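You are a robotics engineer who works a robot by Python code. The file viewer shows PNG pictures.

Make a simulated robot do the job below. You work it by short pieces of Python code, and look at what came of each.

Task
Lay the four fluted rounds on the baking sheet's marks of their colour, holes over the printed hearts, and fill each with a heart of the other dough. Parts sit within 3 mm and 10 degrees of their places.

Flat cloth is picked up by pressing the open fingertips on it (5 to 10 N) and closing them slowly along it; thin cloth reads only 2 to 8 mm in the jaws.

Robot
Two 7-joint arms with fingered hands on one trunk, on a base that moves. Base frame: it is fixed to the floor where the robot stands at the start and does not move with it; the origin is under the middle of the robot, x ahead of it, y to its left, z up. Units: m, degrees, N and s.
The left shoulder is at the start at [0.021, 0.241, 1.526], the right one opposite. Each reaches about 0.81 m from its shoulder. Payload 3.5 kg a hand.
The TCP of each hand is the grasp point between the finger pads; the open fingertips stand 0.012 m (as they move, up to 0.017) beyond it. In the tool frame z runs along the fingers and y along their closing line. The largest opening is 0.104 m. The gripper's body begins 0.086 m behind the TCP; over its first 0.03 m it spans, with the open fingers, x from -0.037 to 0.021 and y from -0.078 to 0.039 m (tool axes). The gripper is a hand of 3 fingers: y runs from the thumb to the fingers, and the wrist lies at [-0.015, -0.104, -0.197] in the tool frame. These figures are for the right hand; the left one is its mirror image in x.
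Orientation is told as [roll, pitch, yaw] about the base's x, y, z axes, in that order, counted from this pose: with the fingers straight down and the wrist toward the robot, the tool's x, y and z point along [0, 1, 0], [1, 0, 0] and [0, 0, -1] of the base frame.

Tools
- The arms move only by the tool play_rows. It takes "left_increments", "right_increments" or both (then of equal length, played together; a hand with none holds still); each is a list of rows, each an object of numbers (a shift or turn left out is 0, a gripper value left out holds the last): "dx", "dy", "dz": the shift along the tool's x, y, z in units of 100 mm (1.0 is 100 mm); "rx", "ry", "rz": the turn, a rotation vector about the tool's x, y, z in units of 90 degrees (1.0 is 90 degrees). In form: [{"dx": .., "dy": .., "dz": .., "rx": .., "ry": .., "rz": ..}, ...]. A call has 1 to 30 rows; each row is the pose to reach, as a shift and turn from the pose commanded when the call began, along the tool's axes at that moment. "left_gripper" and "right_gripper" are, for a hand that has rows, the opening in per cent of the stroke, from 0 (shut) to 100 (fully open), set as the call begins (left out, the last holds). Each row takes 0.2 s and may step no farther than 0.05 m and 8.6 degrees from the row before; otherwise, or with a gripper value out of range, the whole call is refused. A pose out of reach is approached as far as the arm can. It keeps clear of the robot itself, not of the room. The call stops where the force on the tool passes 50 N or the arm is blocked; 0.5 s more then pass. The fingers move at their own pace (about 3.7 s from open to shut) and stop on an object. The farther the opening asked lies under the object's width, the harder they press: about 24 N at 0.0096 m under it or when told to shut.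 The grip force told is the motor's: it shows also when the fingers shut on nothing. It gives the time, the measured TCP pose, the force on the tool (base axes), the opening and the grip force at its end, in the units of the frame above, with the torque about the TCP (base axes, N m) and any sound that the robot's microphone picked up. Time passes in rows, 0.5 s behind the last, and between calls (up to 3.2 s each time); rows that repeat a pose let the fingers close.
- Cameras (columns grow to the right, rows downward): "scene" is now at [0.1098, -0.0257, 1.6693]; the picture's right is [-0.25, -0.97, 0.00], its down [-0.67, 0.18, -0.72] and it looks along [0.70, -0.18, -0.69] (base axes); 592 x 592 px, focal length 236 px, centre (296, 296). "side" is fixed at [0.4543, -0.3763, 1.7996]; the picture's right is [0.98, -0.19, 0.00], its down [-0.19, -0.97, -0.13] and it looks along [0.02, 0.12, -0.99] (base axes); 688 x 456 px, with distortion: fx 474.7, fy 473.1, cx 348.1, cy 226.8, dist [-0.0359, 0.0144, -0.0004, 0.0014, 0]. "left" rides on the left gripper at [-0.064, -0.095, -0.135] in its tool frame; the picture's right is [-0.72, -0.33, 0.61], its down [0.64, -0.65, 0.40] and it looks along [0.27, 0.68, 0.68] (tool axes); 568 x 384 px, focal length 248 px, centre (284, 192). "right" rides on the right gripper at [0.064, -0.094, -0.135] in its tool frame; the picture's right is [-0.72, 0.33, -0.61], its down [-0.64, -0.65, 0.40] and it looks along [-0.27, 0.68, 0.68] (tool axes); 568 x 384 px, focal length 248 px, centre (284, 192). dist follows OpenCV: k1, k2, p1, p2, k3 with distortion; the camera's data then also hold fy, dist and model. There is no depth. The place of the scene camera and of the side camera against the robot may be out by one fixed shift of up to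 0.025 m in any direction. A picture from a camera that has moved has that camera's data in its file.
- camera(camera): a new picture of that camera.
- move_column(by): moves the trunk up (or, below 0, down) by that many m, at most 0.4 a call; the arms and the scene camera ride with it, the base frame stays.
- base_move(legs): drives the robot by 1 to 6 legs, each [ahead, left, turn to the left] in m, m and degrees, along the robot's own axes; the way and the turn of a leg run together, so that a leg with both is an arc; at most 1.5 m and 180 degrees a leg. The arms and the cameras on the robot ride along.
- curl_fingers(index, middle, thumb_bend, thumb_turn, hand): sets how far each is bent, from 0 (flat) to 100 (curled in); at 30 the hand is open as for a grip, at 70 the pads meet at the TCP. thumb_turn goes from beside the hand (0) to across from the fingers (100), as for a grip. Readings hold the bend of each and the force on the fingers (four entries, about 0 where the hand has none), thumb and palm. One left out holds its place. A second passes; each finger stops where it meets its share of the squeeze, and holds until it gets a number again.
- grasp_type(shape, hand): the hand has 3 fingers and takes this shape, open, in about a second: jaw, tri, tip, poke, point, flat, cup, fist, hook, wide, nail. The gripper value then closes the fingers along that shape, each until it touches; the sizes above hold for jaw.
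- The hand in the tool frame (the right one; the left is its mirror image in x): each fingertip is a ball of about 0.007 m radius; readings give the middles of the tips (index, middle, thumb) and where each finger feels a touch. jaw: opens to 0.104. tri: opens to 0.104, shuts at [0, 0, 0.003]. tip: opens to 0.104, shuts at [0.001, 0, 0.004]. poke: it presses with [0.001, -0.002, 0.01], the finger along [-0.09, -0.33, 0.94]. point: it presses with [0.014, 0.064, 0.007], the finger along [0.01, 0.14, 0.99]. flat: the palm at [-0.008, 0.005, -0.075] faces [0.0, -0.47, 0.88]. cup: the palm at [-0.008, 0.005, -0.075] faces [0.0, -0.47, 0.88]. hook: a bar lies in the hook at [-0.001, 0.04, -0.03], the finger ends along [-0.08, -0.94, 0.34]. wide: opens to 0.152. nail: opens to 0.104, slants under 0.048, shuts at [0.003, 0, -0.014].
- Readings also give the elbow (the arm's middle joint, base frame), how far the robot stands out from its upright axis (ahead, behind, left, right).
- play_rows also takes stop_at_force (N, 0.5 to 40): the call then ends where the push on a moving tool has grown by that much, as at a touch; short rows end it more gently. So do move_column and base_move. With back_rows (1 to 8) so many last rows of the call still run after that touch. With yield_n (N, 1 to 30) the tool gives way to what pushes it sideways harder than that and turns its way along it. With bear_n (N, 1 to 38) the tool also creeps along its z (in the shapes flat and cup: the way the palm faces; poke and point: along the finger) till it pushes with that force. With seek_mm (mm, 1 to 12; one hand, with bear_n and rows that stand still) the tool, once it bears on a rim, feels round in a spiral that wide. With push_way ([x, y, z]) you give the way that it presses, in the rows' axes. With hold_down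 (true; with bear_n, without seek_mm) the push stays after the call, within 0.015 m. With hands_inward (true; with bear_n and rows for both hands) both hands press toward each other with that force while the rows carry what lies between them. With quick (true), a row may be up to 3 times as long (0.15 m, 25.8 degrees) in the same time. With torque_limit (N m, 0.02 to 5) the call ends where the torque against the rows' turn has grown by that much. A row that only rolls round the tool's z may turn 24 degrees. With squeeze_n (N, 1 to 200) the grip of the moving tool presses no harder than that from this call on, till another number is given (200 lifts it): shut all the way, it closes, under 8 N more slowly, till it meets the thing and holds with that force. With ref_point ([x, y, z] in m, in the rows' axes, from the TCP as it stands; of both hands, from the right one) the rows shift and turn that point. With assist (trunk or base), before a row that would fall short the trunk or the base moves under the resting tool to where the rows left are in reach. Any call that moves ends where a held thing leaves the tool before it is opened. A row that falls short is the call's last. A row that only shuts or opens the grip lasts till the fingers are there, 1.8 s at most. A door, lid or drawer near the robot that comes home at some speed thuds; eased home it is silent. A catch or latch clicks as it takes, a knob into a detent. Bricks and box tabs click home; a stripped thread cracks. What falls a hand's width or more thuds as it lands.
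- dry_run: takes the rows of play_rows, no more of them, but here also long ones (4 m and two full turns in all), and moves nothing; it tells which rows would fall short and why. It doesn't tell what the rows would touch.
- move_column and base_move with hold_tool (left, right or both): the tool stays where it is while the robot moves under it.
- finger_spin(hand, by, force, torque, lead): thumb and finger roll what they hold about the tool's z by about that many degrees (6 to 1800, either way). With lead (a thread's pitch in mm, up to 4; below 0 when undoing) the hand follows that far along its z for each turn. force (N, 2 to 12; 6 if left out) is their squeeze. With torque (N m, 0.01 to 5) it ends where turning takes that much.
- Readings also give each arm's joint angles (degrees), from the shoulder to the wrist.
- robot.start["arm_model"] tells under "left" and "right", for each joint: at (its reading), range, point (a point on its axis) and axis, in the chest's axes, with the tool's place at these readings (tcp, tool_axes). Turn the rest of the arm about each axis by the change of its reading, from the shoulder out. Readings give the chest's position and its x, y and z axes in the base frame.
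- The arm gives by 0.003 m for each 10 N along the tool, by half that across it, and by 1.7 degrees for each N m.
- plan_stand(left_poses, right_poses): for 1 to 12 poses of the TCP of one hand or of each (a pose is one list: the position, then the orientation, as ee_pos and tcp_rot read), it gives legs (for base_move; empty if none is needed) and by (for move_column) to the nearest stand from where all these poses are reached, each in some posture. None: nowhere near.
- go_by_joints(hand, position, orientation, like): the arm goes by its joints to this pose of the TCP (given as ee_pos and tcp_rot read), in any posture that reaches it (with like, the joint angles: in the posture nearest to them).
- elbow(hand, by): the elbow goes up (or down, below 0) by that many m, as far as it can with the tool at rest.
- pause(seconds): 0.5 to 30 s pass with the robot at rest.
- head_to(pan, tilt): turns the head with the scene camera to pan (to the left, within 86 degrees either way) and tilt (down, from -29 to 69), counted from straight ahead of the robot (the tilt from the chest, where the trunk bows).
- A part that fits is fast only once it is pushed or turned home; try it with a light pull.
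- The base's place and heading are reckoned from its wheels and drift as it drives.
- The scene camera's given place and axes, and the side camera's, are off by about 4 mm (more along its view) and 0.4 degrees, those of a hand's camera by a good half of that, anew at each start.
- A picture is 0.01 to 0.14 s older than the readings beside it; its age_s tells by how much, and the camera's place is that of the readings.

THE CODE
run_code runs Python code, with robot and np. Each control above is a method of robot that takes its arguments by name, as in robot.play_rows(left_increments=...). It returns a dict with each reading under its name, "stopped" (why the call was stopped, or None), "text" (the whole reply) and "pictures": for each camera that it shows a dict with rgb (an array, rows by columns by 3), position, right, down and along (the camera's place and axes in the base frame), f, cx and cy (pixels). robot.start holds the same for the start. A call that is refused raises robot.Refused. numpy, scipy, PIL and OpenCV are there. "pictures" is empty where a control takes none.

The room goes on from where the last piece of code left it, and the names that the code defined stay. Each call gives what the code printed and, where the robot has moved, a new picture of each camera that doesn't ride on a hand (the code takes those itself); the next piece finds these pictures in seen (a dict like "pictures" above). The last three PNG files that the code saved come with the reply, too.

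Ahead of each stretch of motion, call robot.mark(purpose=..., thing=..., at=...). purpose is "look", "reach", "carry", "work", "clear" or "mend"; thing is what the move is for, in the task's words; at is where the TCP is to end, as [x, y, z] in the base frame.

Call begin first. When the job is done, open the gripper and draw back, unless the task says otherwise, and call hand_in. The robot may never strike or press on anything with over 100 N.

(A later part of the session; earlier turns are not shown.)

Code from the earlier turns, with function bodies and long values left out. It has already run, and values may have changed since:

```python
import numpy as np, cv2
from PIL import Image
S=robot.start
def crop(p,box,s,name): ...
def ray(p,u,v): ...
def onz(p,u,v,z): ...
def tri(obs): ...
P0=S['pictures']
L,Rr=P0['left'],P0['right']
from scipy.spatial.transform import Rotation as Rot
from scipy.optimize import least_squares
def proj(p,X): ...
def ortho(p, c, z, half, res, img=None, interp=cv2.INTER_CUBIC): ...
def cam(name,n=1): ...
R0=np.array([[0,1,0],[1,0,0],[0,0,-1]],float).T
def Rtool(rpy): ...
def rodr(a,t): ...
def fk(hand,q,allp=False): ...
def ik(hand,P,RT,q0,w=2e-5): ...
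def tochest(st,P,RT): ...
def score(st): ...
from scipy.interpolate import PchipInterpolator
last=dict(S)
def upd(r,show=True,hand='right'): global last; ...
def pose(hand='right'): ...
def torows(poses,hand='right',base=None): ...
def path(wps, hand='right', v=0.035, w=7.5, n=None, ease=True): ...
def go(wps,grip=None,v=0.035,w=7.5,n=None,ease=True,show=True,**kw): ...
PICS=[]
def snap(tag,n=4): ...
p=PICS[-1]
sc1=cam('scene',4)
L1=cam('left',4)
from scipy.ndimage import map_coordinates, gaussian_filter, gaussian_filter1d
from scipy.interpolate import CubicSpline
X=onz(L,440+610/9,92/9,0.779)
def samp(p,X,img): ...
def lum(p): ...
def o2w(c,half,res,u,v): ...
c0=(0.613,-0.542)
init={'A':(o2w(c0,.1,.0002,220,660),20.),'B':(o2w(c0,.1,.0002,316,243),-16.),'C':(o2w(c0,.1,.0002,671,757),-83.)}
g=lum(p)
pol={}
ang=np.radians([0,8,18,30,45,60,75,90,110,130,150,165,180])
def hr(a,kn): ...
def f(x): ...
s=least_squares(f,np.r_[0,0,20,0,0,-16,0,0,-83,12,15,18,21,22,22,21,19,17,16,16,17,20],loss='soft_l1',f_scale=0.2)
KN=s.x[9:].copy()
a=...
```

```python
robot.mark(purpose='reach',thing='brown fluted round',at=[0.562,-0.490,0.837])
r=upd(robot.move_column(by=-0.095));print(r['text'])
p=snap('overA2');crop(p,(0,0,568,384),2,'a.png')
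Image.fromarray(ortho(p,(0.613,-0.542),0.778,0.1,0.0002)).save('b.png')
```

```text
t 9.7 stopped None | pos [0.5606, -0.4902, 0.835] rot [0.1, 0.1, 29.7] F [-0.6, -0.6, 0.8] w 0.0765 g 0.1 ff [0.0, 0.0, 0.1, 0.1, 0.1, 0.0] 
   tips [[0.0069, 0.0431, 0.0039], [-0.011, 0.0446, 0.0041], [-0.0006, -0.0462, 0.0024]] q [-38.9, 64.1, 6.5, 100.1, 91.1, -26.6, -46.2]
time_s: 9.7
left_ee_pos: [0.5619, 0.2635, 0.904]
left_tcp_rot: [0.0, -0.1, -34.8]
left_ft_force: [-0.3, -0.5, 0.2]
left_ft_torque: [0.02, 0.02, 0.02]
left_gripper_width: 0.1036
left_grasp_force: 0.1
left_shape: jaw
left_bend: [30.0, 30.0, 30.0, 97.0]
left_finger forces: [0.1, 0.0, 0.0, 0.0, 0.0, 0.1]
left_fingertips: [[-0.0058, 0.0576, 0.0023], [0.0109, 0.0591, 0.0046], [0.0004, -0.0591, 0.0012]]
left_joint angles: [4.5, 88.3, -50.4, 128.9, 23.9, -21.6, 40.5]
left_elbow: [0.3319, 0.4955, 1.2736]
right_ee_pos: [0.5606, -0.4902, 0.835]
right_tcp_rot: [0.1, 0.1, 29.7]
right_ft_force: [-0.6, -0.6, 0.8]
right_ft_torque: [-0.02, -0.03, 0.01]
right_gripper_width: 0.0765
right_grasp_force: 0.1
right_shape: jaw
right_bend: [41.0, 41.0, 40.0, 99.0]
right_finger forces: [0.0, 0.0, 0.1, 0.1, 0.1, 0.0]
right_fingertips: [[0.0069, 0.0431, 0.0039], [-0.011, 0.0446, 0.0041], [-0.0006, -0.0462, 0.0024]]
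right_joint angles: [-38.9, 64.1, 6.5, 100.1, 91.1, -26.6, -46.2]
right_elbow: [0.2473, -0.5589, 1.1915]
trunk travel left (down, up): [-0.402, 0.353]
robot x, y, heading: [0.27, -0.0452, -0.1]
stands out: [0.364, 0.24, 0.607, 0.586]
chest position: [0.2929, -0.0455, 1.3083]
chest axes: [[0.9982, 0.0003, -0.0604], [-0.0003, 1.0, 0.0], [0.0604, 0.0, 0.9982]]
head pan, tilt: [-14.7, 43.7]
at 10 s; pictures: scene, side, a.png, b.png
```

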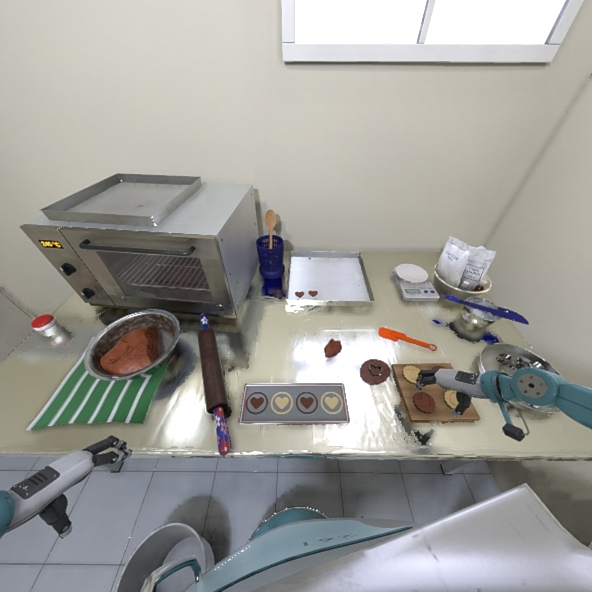

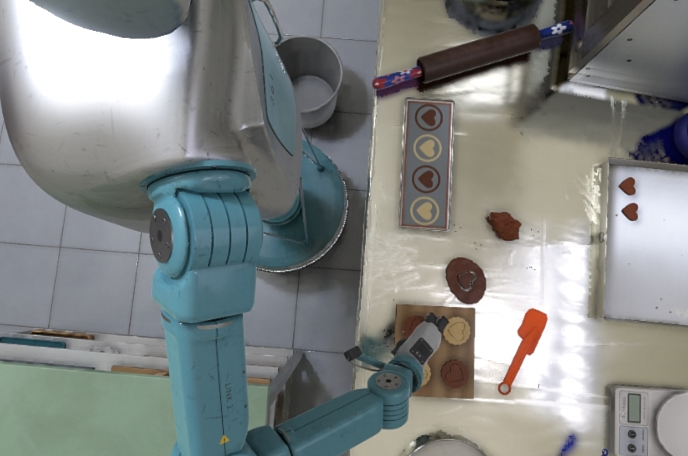

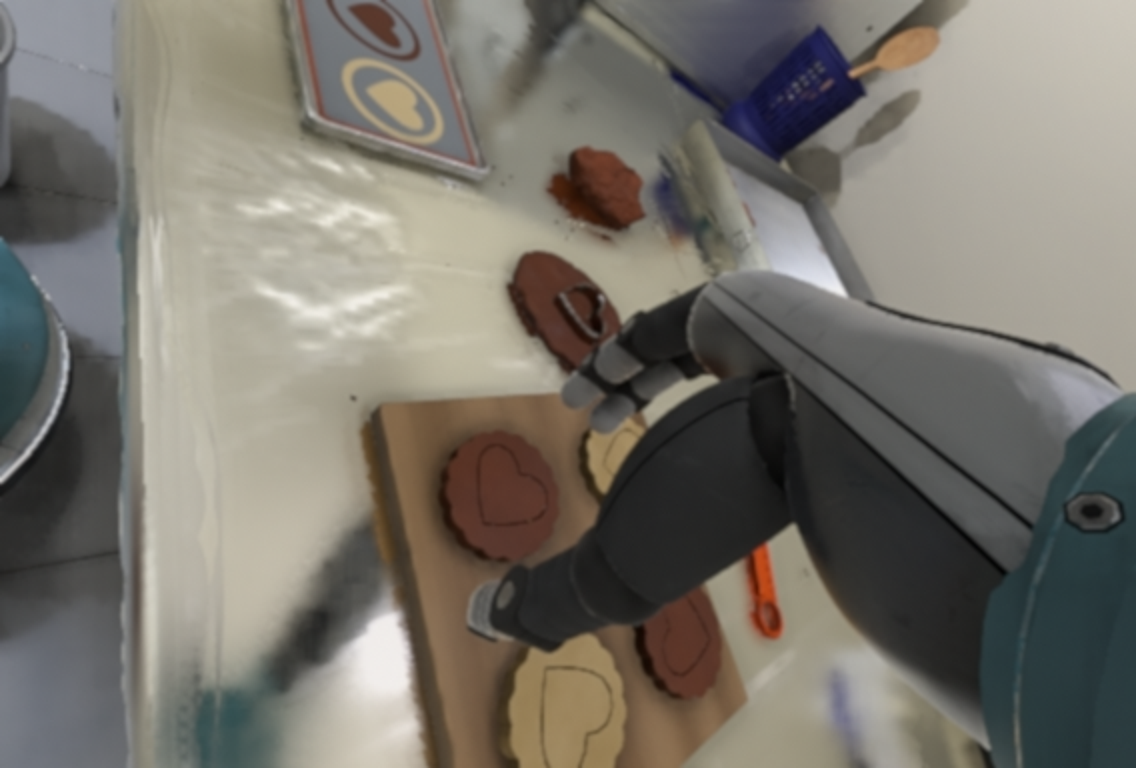

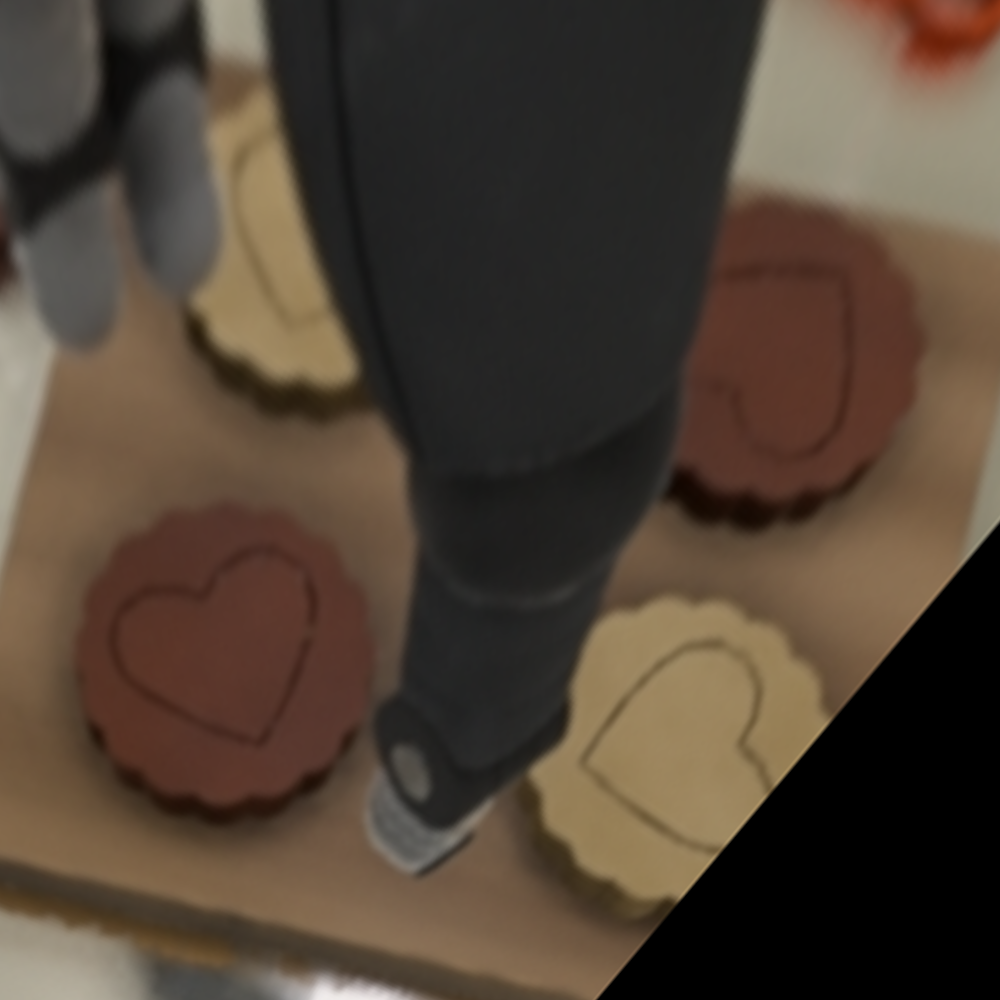

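```python
def mkheart(KN,n=160):
    a=np.linspace(0,np.pi,2000);r=hr(a,KN)/1000;P=np.c_[r*np.cos(a),r*np.sin(a)]
    s=np.r_[0,np.cumsum(np.linalg.norm(np.diff(P,axis=0),axis=1))];T=np.gradient(P,axis=0);T/=np.linalg.norm(T,axis=1)[:,None]
    idx=np.searchsorted(s,(np.arange(n//2)+.5)/(n//2)*s[-1]);P=P[idx];N=np.c_[T[idx,1],-T[idx,0]]
    return np.r_[P,P[::-1]*[1,-1]],np.r_[N,N[::-1]*[1,-1]]
HP,HN=mkheart(KN)
def R2(th): t=np.radians(th);return np.array([[np.cos(t),-np.sin(t)],[np.sin(t),np.cos(t)]])
def X3(XY,z): return np.concatenate([XY,np.full(XY.shape[:-1]+(1,),z)],-1)
def inimg(p,X,m=2):
    uv=proj(p,X);h,w=p['rgb'].shape[:2];return (uv[...,0]>m)&(uv[...,0]<w-m)&(uv[...,1]>m)&(uv[...,1]<h-m)
def rgbf(p): return p.get('rgbf',p['rgb'].astype(np.float32))
def fitline(p,z,x0,scale=False):
    x=np.r_[x0[:3],1.0];g=lum(p)
    for rng in (0.0035,0.002,0.0012):
        Rm=R2(x[2]);P=x[3]*HP@Rm.T+x[:2];N=HN@Rm.T;t=np.arange(-rng,rng,0.00005)
        X=X3(P[:,None]+N[:,None]*t[None,:,None],z);I=samp(p,X,g);C=samp(p,X[:,[0,-1]],rgbf(p))
        j=I.argmin(1);ok=inimg(p,X).all(1)&((C[...,0]/(C[...,2]+1))>1.35).all(1)&(j>2)&(j<len(t)-3)
        Q=(P+N*t[j][:,None])[ok]
        def f(y):
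            Rm=R2(y[2]);return np.r_[(((y[3]*HP[ok])@Rm.T+y[:2]-Q)*(HN[ok]@Rm.T)).sum(1)*1000,0 if scale else 1e4*(y[3]-1)]
        s=least_squares(f,x,loss='soft_l1',f_scale=0.15,x_scale=[.001,.001,3,.05]);x=s.x
    return x,int(ok.sum()),round(float(np.median(abs(s.fun))),3)
ini={'A':[0.582,-0.4865,21],'B':[0.665,-0.505,-20],'C':[0.562,-0.577,-84],'D':[0.642,-0.594,135]}
for p in PICS:
  print(p['tag'],p['position'],p['pose'])
  for z in (0.778,0.784):
    for k in 'ABCD': print(' ',z,k,fitline(p,z,ini[k],k in 'AC'))
for p in PICS:
    Rm=Rtool(p['pose'][1]);print(Rm.T@(p['position']-p['pose'][0]),Rm.T@p['right'],Rm.T@p['along'])
def draw(p,curves,box=(0,0,568,384),s=2,name='a.png'):
    im=np.array(Image.fromarray(p['rgb']).crop(box).resize(((box[2]-box[0])*s,(box[3]-box[1])*s),Image.BICUBIC))
    im=(255*(im/255.)**0.7).astype(np.uint8)
    for X,col in curves:
        for u,v in (proj(p,X)-box[:2])*s: cv2.circle(im,(int(u),int(v)),1,col,-1)
    Image.fromarray(im).save(name)
def tipcurves(p):
    out=[]
    for t in p['tips']:
        c=p['pose'][0]+Rtool(p['pose'][1])@t;d=c-p['position'];d/=np.linalg.norm(d);a=np.cross(d,[0,0,1]);a/=np.linalg.norm(a);b=np.cross(d,a)
        w=np.linspace(0,2*np.pi,30)[:,None];out.append((c+0.007*(a*np.cos(w)+b*np.sin(w)),(0,255,0)))
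    return out
draw(p,tipcurves(p),(200,160,360,340),6)
```

```text
overA [ 0.4469 -0.4795  1.0664] (array([ 0.5617, -0.4902,  0.9315]), array([ 0.1,  0.1, 29.7]))
  0.778 A (array([ 0.5813, -0.4854, 21.2652,  1.0007]), 157, 0.132)
  0.778 B (array([  0.6641,  -0.5053, -20.1017,   1.    ]), 160, 0.101)
  0.778 C (array([  0.5613,  -0.5761, -83.7957,   1.0011]), 160, 0.097)
  0.778 D (array([  0.6409,  -0.5937, 136.8618,   1.    ]), 79, 0.149)
  0.784 A (array([ 0.5785, -0.4853, 21.2627,  0.9798]), 157, 0.125)
  0.784 B (array([  0.6597,  -0.5048, -21.2733,   1.    ]), 146, 0.336)
  0.784 C (array([  0.5589,  -0.5741, -83.787 ,   0.9804]), 160, 0.095)
  0.784 D (array([  0.6371,  -0.591 , 137.0588,   1.    ]), 78, 0.159)
overA2 [ 0.4465 -0.4808  0.9712] (array([ 0.5606, -0.4902,  0.835 ]), array([ 0.1,  0.1, 29.7]))
  0.778 A (array([ 0.5831, -0.4868, 21.3936,  1.0157]), 160, 0.099)
  0.778 B (array([  0.667 ,  -0.5066, -20.0032,   1.    ]), 72, 0.104)
  0.778 C (array([  0.5629,  -0.5787, -83.5187,   1.0139]), 133, 0.052)
  0.778 D (array([  0.6435,  -0.5968, 135.6381,   1.    ]), 124, 0.209)
  0.784 A (array([ 0.5789, -0.4866, 21.397 ,  0.9841]), 160, 0.099)
  0.784 B (array([  0.6601,  -0.5064, -20.398 ,   1.    ]), 67, 0.106)
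  0.784 C (array([  0.5593,  -0.5756, -83.5153,   0.9823]), 133, 0.053)
  0.784 D (array([  0.6374,  -0.5928, 136.1135,   1.    ]), 122, 0.177)
[ 0.0664 -0.0947 -0.1346] [-0.7201  0.3256 -0.6127] [-0.2675  0.6846  0.6781]
[ 0.0649 -0.0947 -0.1359] [-0.7193  0.3256 -0.6135] [-0.2678  0.685   0.6775]
at 10 s; pictures: a.png
```

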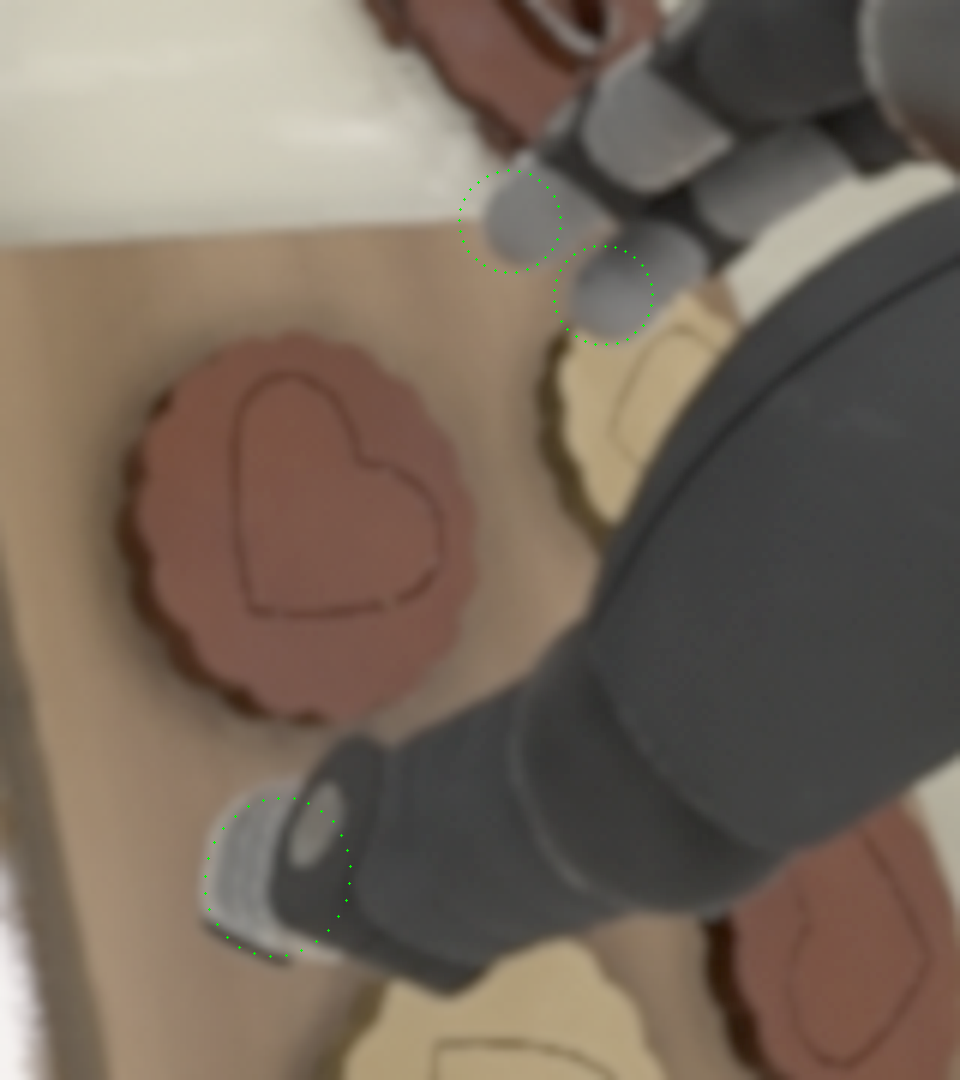

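```python
r=robot.camera(camera='right');print({k:v for k,v in r.items() if k!='pictures'});print({k:v for k,v in r['pictures']['right'].items() if k!='rgb'})
print({k:v for k,v in PICS[-1].items() if k not in('rgb','rgbf')})
p=cam('right',4)
for k in 'ABCD': print(k,fitline(p,0.784,ini[k],k in 'AC'))
r=robot.dry_run(right_increments=[{'dx':0}]);print({k:v for k,v in r.items() if k!='pictures'})
Rm=Rtool(S['right_tcp_rot']);print(Rm.T@(P0['right']['position']-np.array(S['right_ee_pos'])),Rm.T@P0['right']['right'],Rm.T@P0['right']['along'])
```

```text
{'stopped': None, 'text': 'taken', 'taken': ''}
{'position': array([ 0.4465, -0.4808,  0.9712]), 'right': array([ 0.6407, -0.4639,  0.6117]), 'down': array([-0.2496, -0.8794, -0.4055]), 'along': array([ 0.7261,  0.1072, -0.6792]), 'f': 247.6, 'cx': 284.0, 'cy': 192.0, 'age_s': 0.023}
{'position': array([ 0.4465, -0.4808,  0.9712]), 'right': array([ 0.6407, -0.4639,  0.6117]), 'down': array([-0.2496, -0.8794, -0.4055]), 'along': array([ 0.7261,  0.1072, -0.6792]), 'f': 247.6, 'cx': 284.0, 'cy': 192.0, 'age_s': 0.023, 'sd': 5.047616394604358, 'tag': 'overA2', 'pose': (array([ 0.5606, -0.4902,  0.835 ]), array([ 0.1,  0.1, 29.7])), 'tips': array([[ 0.0069,  0.0431,  0.0039],
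       [-0.011 ,  0.0446,  0.0041],
       [-0.0006, -0.0462,  0.0024]])}
A (array([ 0.5789, -0.4866, 21.3579,  0.9836]), 160, 0.098)
B (array([  0.6602,  -0.5064, -20.7143,   1.    ]), 69, 0.121)
C (array([  0.5593,  -0.5756, -83.5067,   0.9825]), 133, 0.052)
D (array([  0.6375,  -0.5928, 136.0109,   1.    ]), 122, 0.184)
{'stopped': None, 'text': 'every row is in reach\nright fingertips at the last pose, as now bent (base frame): [[0.597, -0.462, 0.83], [0.605, -0.477, 0.83], [0.521, -0.512, 0.831]]', 'every row is in reach': '', 'right fingertips at the last pose, as now bent (base frame)': [[0.597, -0.462, 0.83], [0.605, -0.477, 0.83], [0.521, -0.512, 0.831]]}
[ 0.0663 -0.0946 -0.1363] [-0.7179  0.3279 -0.6141] [-0.2707  0.6812  0.6802]
at 10 s; pictures: scene, side
```

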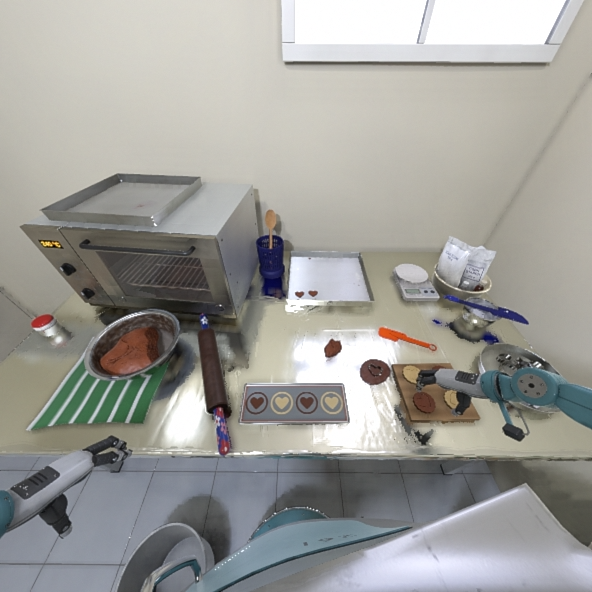

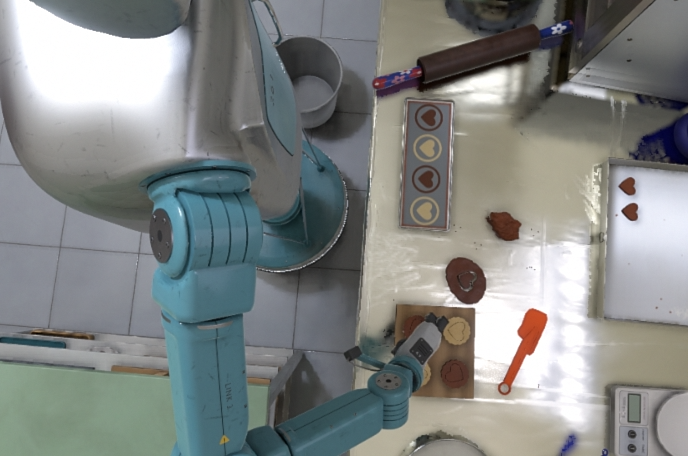

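```python
CT=np.array([0.0645,-0.0943,-0.1352])
CR=Rot.from_matrix([Rtool(p['pose'][1]).T@np.array([p['right'],p['down'],p['along']]).T for p in PICS]+[Rtool(S['right_tcp_rot']).T@np.array([P0['right'][k] for k in('right','down','along')]).T]).mean().as_matrix()
CT0,CR0=CT.copy(),CR.copy()
def eul(Rm): return Rot.from_matrix(Rm@R0.T).as_euler('xyz',degrees=True)
def campose(p):
    Rt=Rot.from_matrix(np.array([p['right'],p['down'],p['along']]).T@CR0.T).as_matrix();return p['position']-Rt@CT0,eul(Rt)
def view(p,ps=None):
    # same picture, camera placed from a tool pose and my mount calibration
    if ps is None:
        a,b=campose(p),p['pose'];ps=((a[0]+b[0])/2,(a[1]+b[1])/2)
    q=dict(p);Rt=Rtool(ps[1]);M=Rt@CR;q.update(position=ps[0]+Rt@CT,right=M[:,0],down=M[:,1],along=M[:,2],pose=ps);return q
for p in PICS: print(campose(p),p['pose'])
CMD=np.r_[view(PICS[-1])['pose'][0],0.05,0.05,29.8]
def path(wps,v=0.035,w=7.5,n=None,ease=True,start=None):
    W=np.array([CMD if start is None else start]+[list(x) for x in wps],float)
    cost=lambda D:np.maximum(np.linalg.norm(D[:,:3],axis=1)/v,np.linalg.norm(D[:,3:],axis=1)/w)
    s=np.r_[0,np.cumsum(cost(np.diff(W,axis=0))+1e-6)]
    D=PchipInterpolator(s,W)(np.linspace(0,s[-1],600))
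    s2=np.r_[0,np.cumsum(cost(np.diff(D,axis=0))+1e-9)]
    def prof(n):
        k=np.arange(n);return np.minimum(1,np.minimum((k+1)/3,(n-k)/3)) if ease else np.ones(n)
    if n is None:
        n=1
        while prof(n).sum()<s2[-1]-1e-3: n+=1
    u=np.cumsum(prof(n));u=u/u[-1]*s2[-1]
    return np.stack([np.interp(u,s2,D[:,i]) for i in range(6)],1)
def play(poses,grip=None,show=True,**kw):
    global CMD
    rows=torows(poses,base=(CMD[:3],CMD[3:]))
    if grip is not None: kw['right_gripper']=grip
    r=upd(robot.play_rows(right_increments=rows,**kw),show)
    CMD=np.array(poses[-1],float)
    extra=[l for l in r['text'].split('\n') if l.split(':')[0] not in S]
    if extra: print('   !!',extra)
    print('   read-cmd mm',((pose()[0]-CMD[:3])*1000).round(1),(pose()[1]-CMD[3:]).round(1),'chest',r['chest position'])
    return r
def go(wps,grip=None,v=0.035,w=7.5,n=None,ease=True,**kw): return play(path(wps,v=v,w=w,n=n,ease=ease),grip,**kw)
def dry(poses): print(robot.dry_run(right_increments=torows(poses,base=(CMD[:3],CMD[3:])))['text'])
def snap(tag,n=6):
    p=cam('right',n);p['tag']=tag;p['pose']=pose();p['cmd']=CMD.copy();p['tips']=np.array(last['right_fingertips']);PICS.append(p)
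    a=campose(p);print('   cam-cmd mm',((a[0]-CMD[:3])*1000).round(1),(a[1]-CMD[3:]).round(2));return view(p)
def tcpfor(xy,yaw,off): # TCP xy so that the tool-frame point off lies over xy
    return np.array(xy[:2])-(Rtool((0,0,yaw))@np.r_[off[:2],0])[:2]
OFFR=(-0.0013,-0.0007)
t=tcpfor((0.579,-0.486),21.3,OFFR)
robot.mark(purpose='reach',thing='brown fluted round',at=[*map(float,t),0.787])
go([[*t,0.815,0,0,21.3],[*t,0.797,0,0,21.3]],v=0.015)
p=snap('atA')
for z in (0.780,0.784): print(z,fitline(p,z,[0.58,-0.486,21],True))
draw(p,tipcurves(p),(200,160,360,340),6)
```

```text
(array([ 0.5605, -0.4884,  0.931 ]), array([ 0.195 ,  0.0189, 29.7072])) (array([ 0.5617, -0.4902,  0.9315]), array([ 0.1,  0.1, 29.7]))
(array([ 0.5602, -0.4898,  0.8359]), array([ 0.1384, -0.0041, 29.7291])) (array([ 0.5606, -0.4902,  0.835 ]), array([ 0.1,  0.1, 29.7]))
t 11.3 stopped None | pos [0.58, -0.4837, 0.7961] rot [0.0, -0.1, 21.2] F [0.4, -0.7, -0.6] w 0.0765 g 0.1 ff [0.0, 0.0, 0.0, 0.0, 0.0, 0.0] 
   tips [[0.0061, 0.0451, 0.0043], [-0.011, 0.0446, 0.0041], [-0.0006, -0.0462, 0.0024]] q [-26.5, 59.4, -5.8, 94.5, 75.8, -22.5, -29.8]
   !! ["right joints allow a turn about the tool's z of: [0.0, 0.0]"]
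   read-cmd mm [ 0.8  0.8 -0.9] [ 0.  -0.1 -0.1] chest [0.2948, -0.0467, 1.3076]
   cam-cmd mm [ 0.5 -0.5  0.1] [-0.04 -0.16 -0.17]
0.78 (array([ 0.5812, -0.4876, 21.3555,  1.0084]), 160, 0.1)
0.784 (array([ 0.5782, -0.4868, 21.3679,  0.9817]), 160, 0.099)
at 11 s; pictures: scene, side, a.png
```

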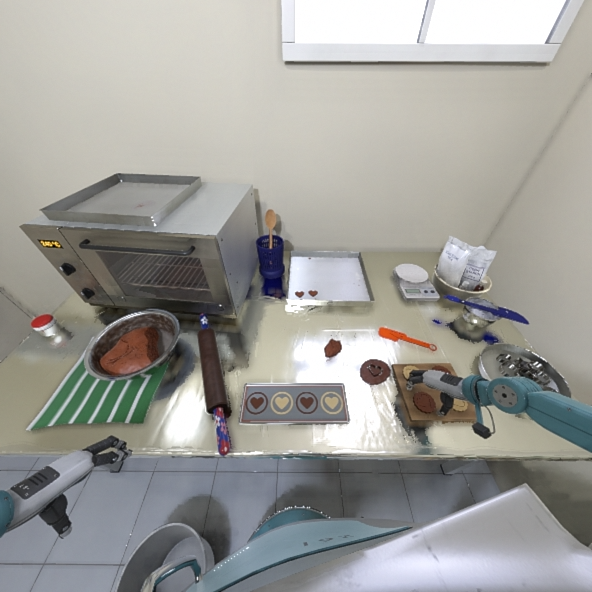

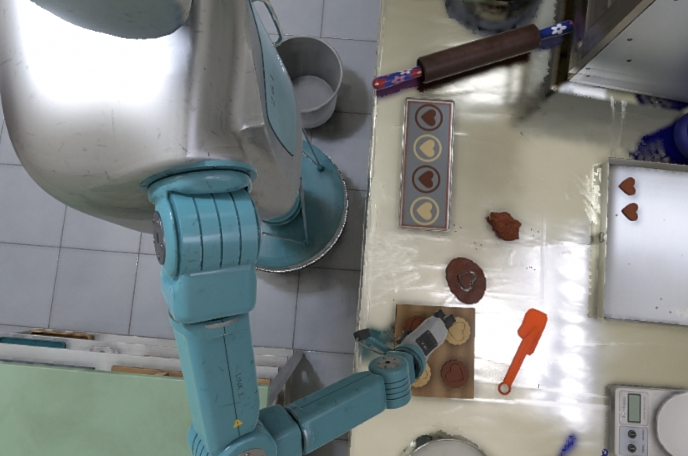

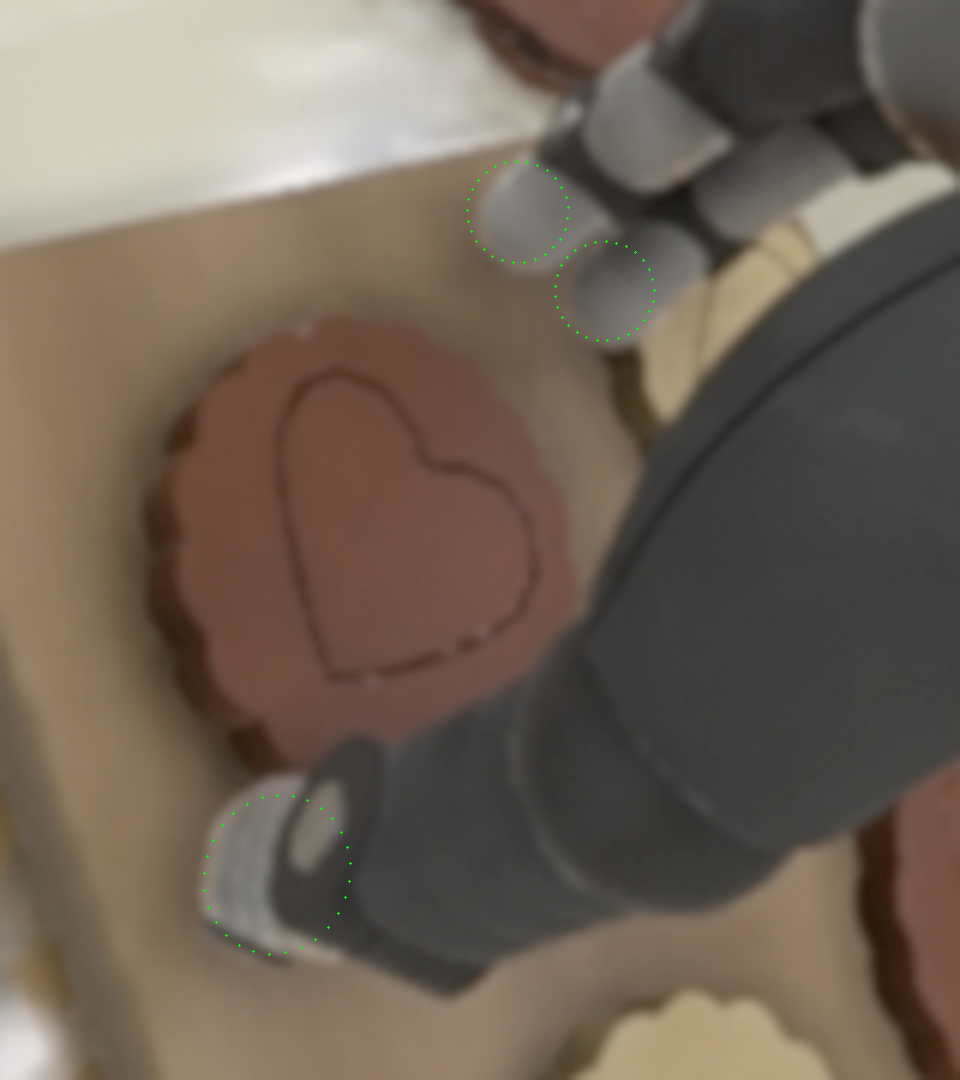

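```python
KN=KN*0.9817;HP,HN=mkheart(KN)
t=tcpfor((0.578,-0.4867),21.3,OFFR)
zs=[0.794,0.7915]+list(np.arange(0.7905,0.7814,-0.0009))
r=play([[*t,z,0,0,21.3] for z in zs],stop_at_force=2.0)
print(r['text'])
p=snap('touchA')
for z in (0.784,): print(z,fitline(p,z,[0.58,-0.486,21],True))
draw(p,tipcurves(p),(200,160,360,340),6)
```

```text
t 13.4 stopped stopped in row 8 (right hand): the force on the tool changed by as much as was asked; the commanded pose now lies on the row's line, as far along as the tool got | pos [0.5791, -0.4845, 0.7875] rot [0.0, -0.2, 21.1] F [0.3, -1.4, 1.0] w 0.0764 g 0.0 ff [0.1, 1.1, 0.0, 0.0, 0.1, 0.1] 
   tips [[0.0061, 0.0451, 0.0043], [-0.0105, 0.0436, 0.0035], [-0.0006, -0.0462, 0.0024]] q [-25.5, 58.5, -7.0, 92.8, 77.3, -21.9, -32.4]
   !! ['right_touch: [-, [-0.0082, 0.0448, 0.0126], -]', "right joints allow a turn about the tool's z of: [0.0, 0.0]", "stopped in row 8 (right hand): the force on the tool changed by as much as was asked; the commanded pose now lies on the row's line, as far along as the tool got"]
   read-cmd mm [0.9 0.7 6. ] [ 0.  -0.2 -0.2] chest [0.2946, -0.0465, 1.3076]
time_s: 13.4
left_ee_pos: [0.562, 0.2634, 0.9035]
left_tcp_rot: [-0.1, -0.1, -34.8]
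left_ft_force: [-0.3, 0.4, -0.6]
left_ft_torque: [-0.04, 0.01, -0.01]
left_gripper_width: 0.1036
left_grasp_force: 0.1
left_shape: jaw
left_bend: [30.0, 30.0, 30.0, 97.0]
left_finger forces: [0.0, 0.0, 0.1, 0.1, 0.0, 0.1]
left_fingertips: [[-0.0058, 0.0576, 0.0023], [0.0109, 0.0591, 0.0046], [0.0004, -0.0591, 0.0012]]
left_joint angles: [4.5, 88.3, -50.4, 128.9, 24.1, -21.6, 40.4]
left_elbow: [0.3341, 0.4962, 1.2756]
right_ee_pos: [0.5791, -0.4845, 0.7875]
right_tcp_rot: [0.0, -0.2, 21.1]
right_ft_force: [0.3, -1.4, 1.0]
right_ft_torque: [-0.01, -0.03, -0.04]
right_gripper_width: 0.0764
right_grasp_force: 0.0
right_shape: jaw
right_bend: [41.0, 41.0, 40.0, 99.0]
right_finger forces: [0.1, 1.1, 0.0, 0.0, 0.1, 0.1]
right_fingertips: [[0.0061, 0.0451, 0.0043], [-0.0105, 0.0436, 0.0035], [-0.0006, -0.0462, 0.0024]]
right_touch: [-, [-0.0082, 0.0448, 0.0126], -]
right_joint angles: [-25.5, 58.5, -7.0, 92.8, 77.3, -21.9, -32.4]
right_elbow: [0.2588, -0.5408, 1.1516]
right joints allow a turn about the tool's z of: [0.0, 0.0]
trunk travel left (down, up): [-0.401, 0.353]
robot x, y, heading: [0.27, -0.0452, -0.1]
stands out: [0.381, 0.24, 0.607, 0.569]
chest position: [0.2946, -0.0465, 1.3076]
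chest axes: [[0.9981, 0.0003, -0.0609], [-0.0003, 1.0, -0.0001], [0.0609, 0.0001, 0.9981]]
head pan, tilt: [-14.7, 43.7]
stopped in row 8 (right hand): the force on the tool changed by as much as was asked; the commanded pose now lies on the row's line, as far along as the tool got
   cam-cmd mm [0.4 0.2 6.6] [-0.09 -0.27 -0.12]
0.784 (array([ 0.5788, -0.4866, 21.4094,  0.9979]), 160, 0.103)
at 13 s; pictures: scene, side, a.png
```

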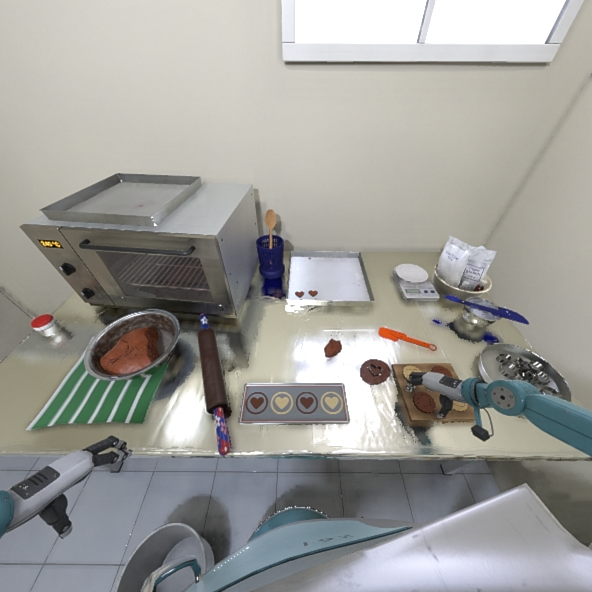

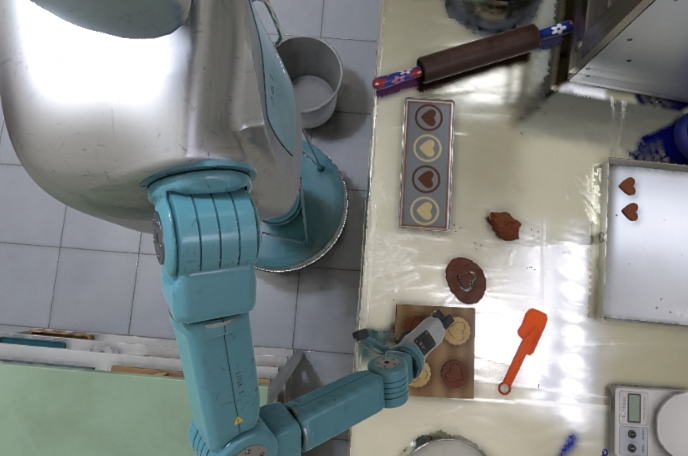

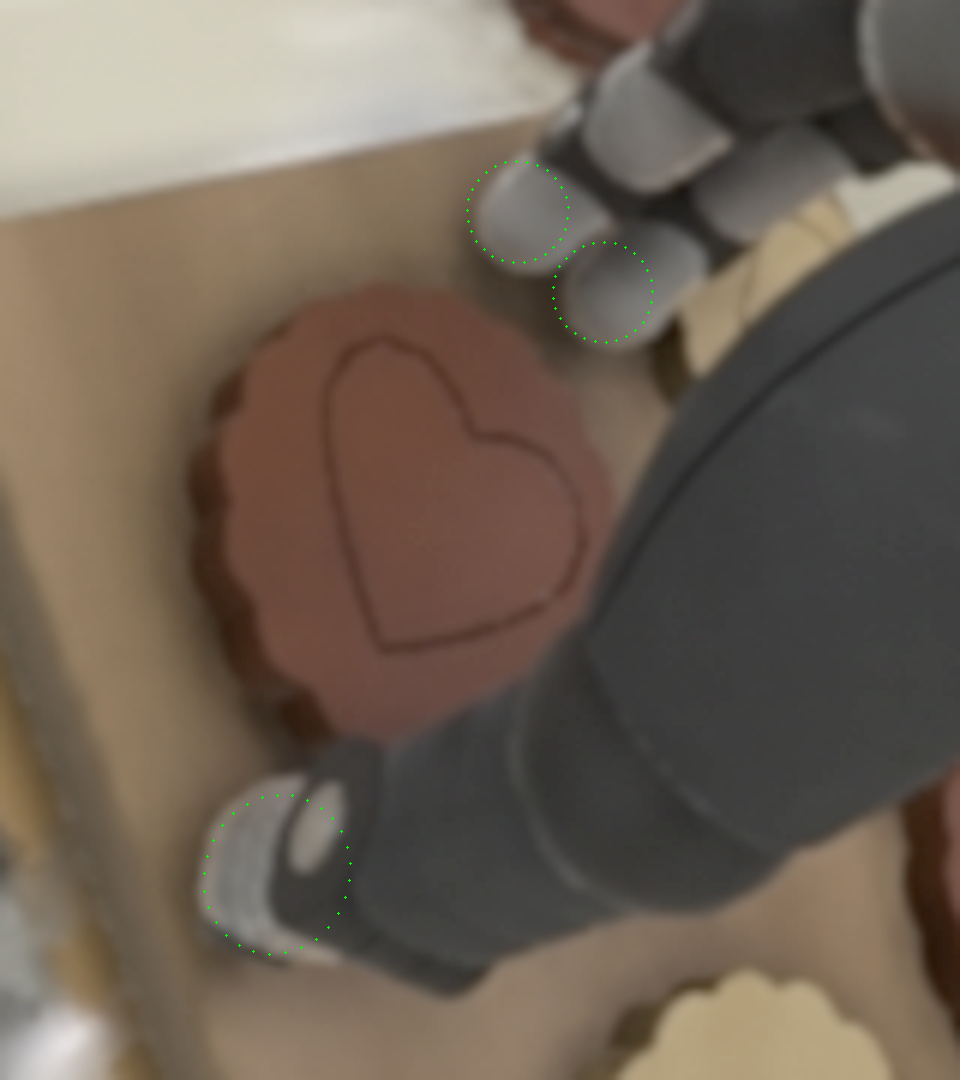

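```python
CMD[2]=0.7876
c=CMD.copy();c[2]+=0.0007
r=play([c,c],grip=0,squeeze_n=4)
p=snap('gripA')
print(fitline(p,0.784,[0.58,-0.486,21],True))
draw(p,tipcurves(p),(200,160,360,340),6)
```

```text
t 15.2 stopped None | pos [0.5768, -0.4851, 0.788] rot [0.0, -0.1, 21.2] F [0.3, 0.5, 0.1] w 0.0533 g 3.8 ff [2.6, 0.9, 0.0, 0.1, 3.6, 0.0] 
   tips [[0.0064, 0.0299, 0.0035], [-0.0104, 0.0301, 0.0045], [0.0001, -0.0375, 0.0031]] q [-25.7, 58.5, -6.9, 93.1, 77.0, -22.0, -32.0]
   !! ['right_touch: [[0.0046, 0.0251, 0.0043], [-0.0103, 0.0235, 0.0035], [-0.0003, -0.0314, 0.0027]]', "right joints allow a turn about the tool's z of: [0.0, 0.0]"]
   read-cmd mm [-1.4  0.1 -0.3] [ 0.  -0.1 -0.1] chest [0.2947, -0.0466, 1.3076]
   cam-cmd mm [-0.2  0.5  0.1] [-0.06 -0.19 -0.11]
(array([ 0.577 , -0.4878, 21.6584,  0.9981]), 160, 0.102)
at 15 s; pictures: scene, side, a.png
```

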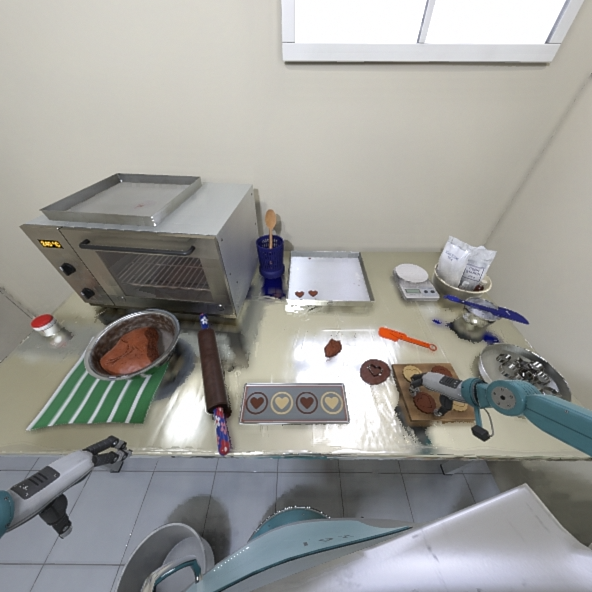

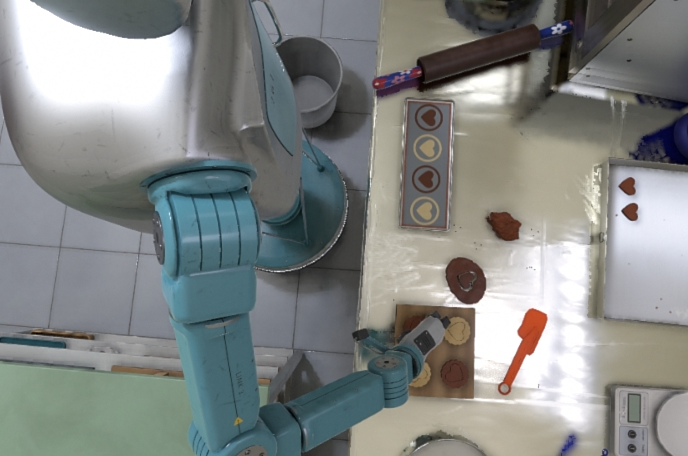

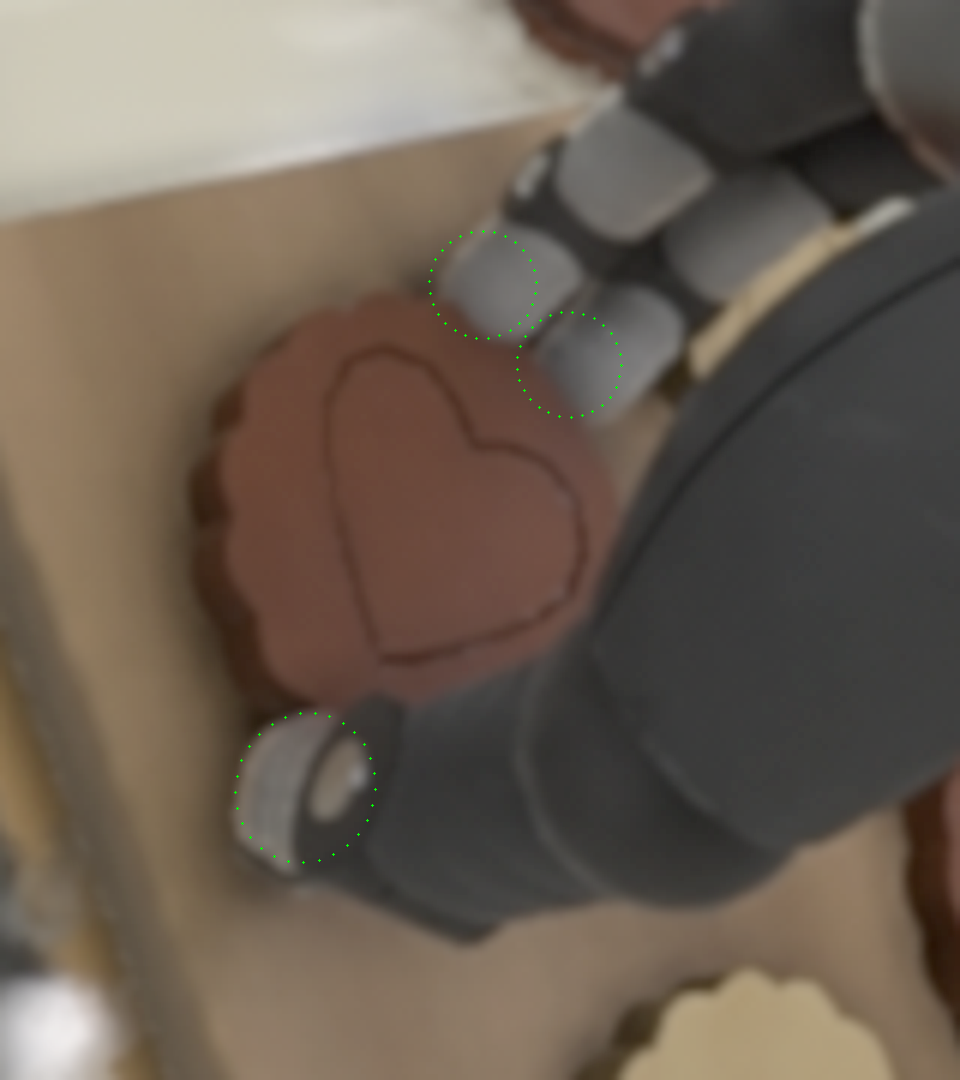

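```python
robot.mark(purpose='carry',thing='brown fluted round',at=[0.704,-0.028,0.777])
c=CMD.copy()
r=play([c+[0,0,dz,0,0,0] for dz in (0.002,0.005,0.008,0.012,0.019,0.028,0.034)])
p=snap('liftA')
draw(p,[],(170,160,350,340),6)
print(fitline(p,0.784+0.034,[0.577,-0.488,21],True))
```

```text
t 16.9 stopped None | pos [0.5773, -0.4845, 0.8229] rot [-0.1, -0.1, 21.1] F [-0.3, 0.6, -0.1] w 0.0536 g 3.9 ff [2.7, 1.0, 0.1, 0.0, 3.7, 0.0] 
   tips [[0.0064, 0.0299, 0.0035], [-0.0104, 0.0301, 0.0045], [0.0001, -0.0375, 0.0031]] q [-32.8, 62.9, -0.1, 100.2, 73.1, -22.9, -23.4]
   !! ['right_touch: [[0.0057, 0.0251, 0.0041], [-0.0102, 0.0237, 0.0038], [-0.0001, -0.0321, 0.0031]]', "right joints allow a turn about the tool's z of: [110.0, 0.0]"]
   read-cmd mm [-0.9  0.7  0.6] [-0.1 -0.1 -0.2] chest [0.2947, -0.0466, 1.3076]
   cam-cmd mm [-0.3  0.7  1.7] [-0.16 -0.21 -0.2 ]
(array([ 0.5755, -0.4856, 14.6279,  0.9697]), 101, 0.36)
at 17 s; pictures: scene, side, a.png
```

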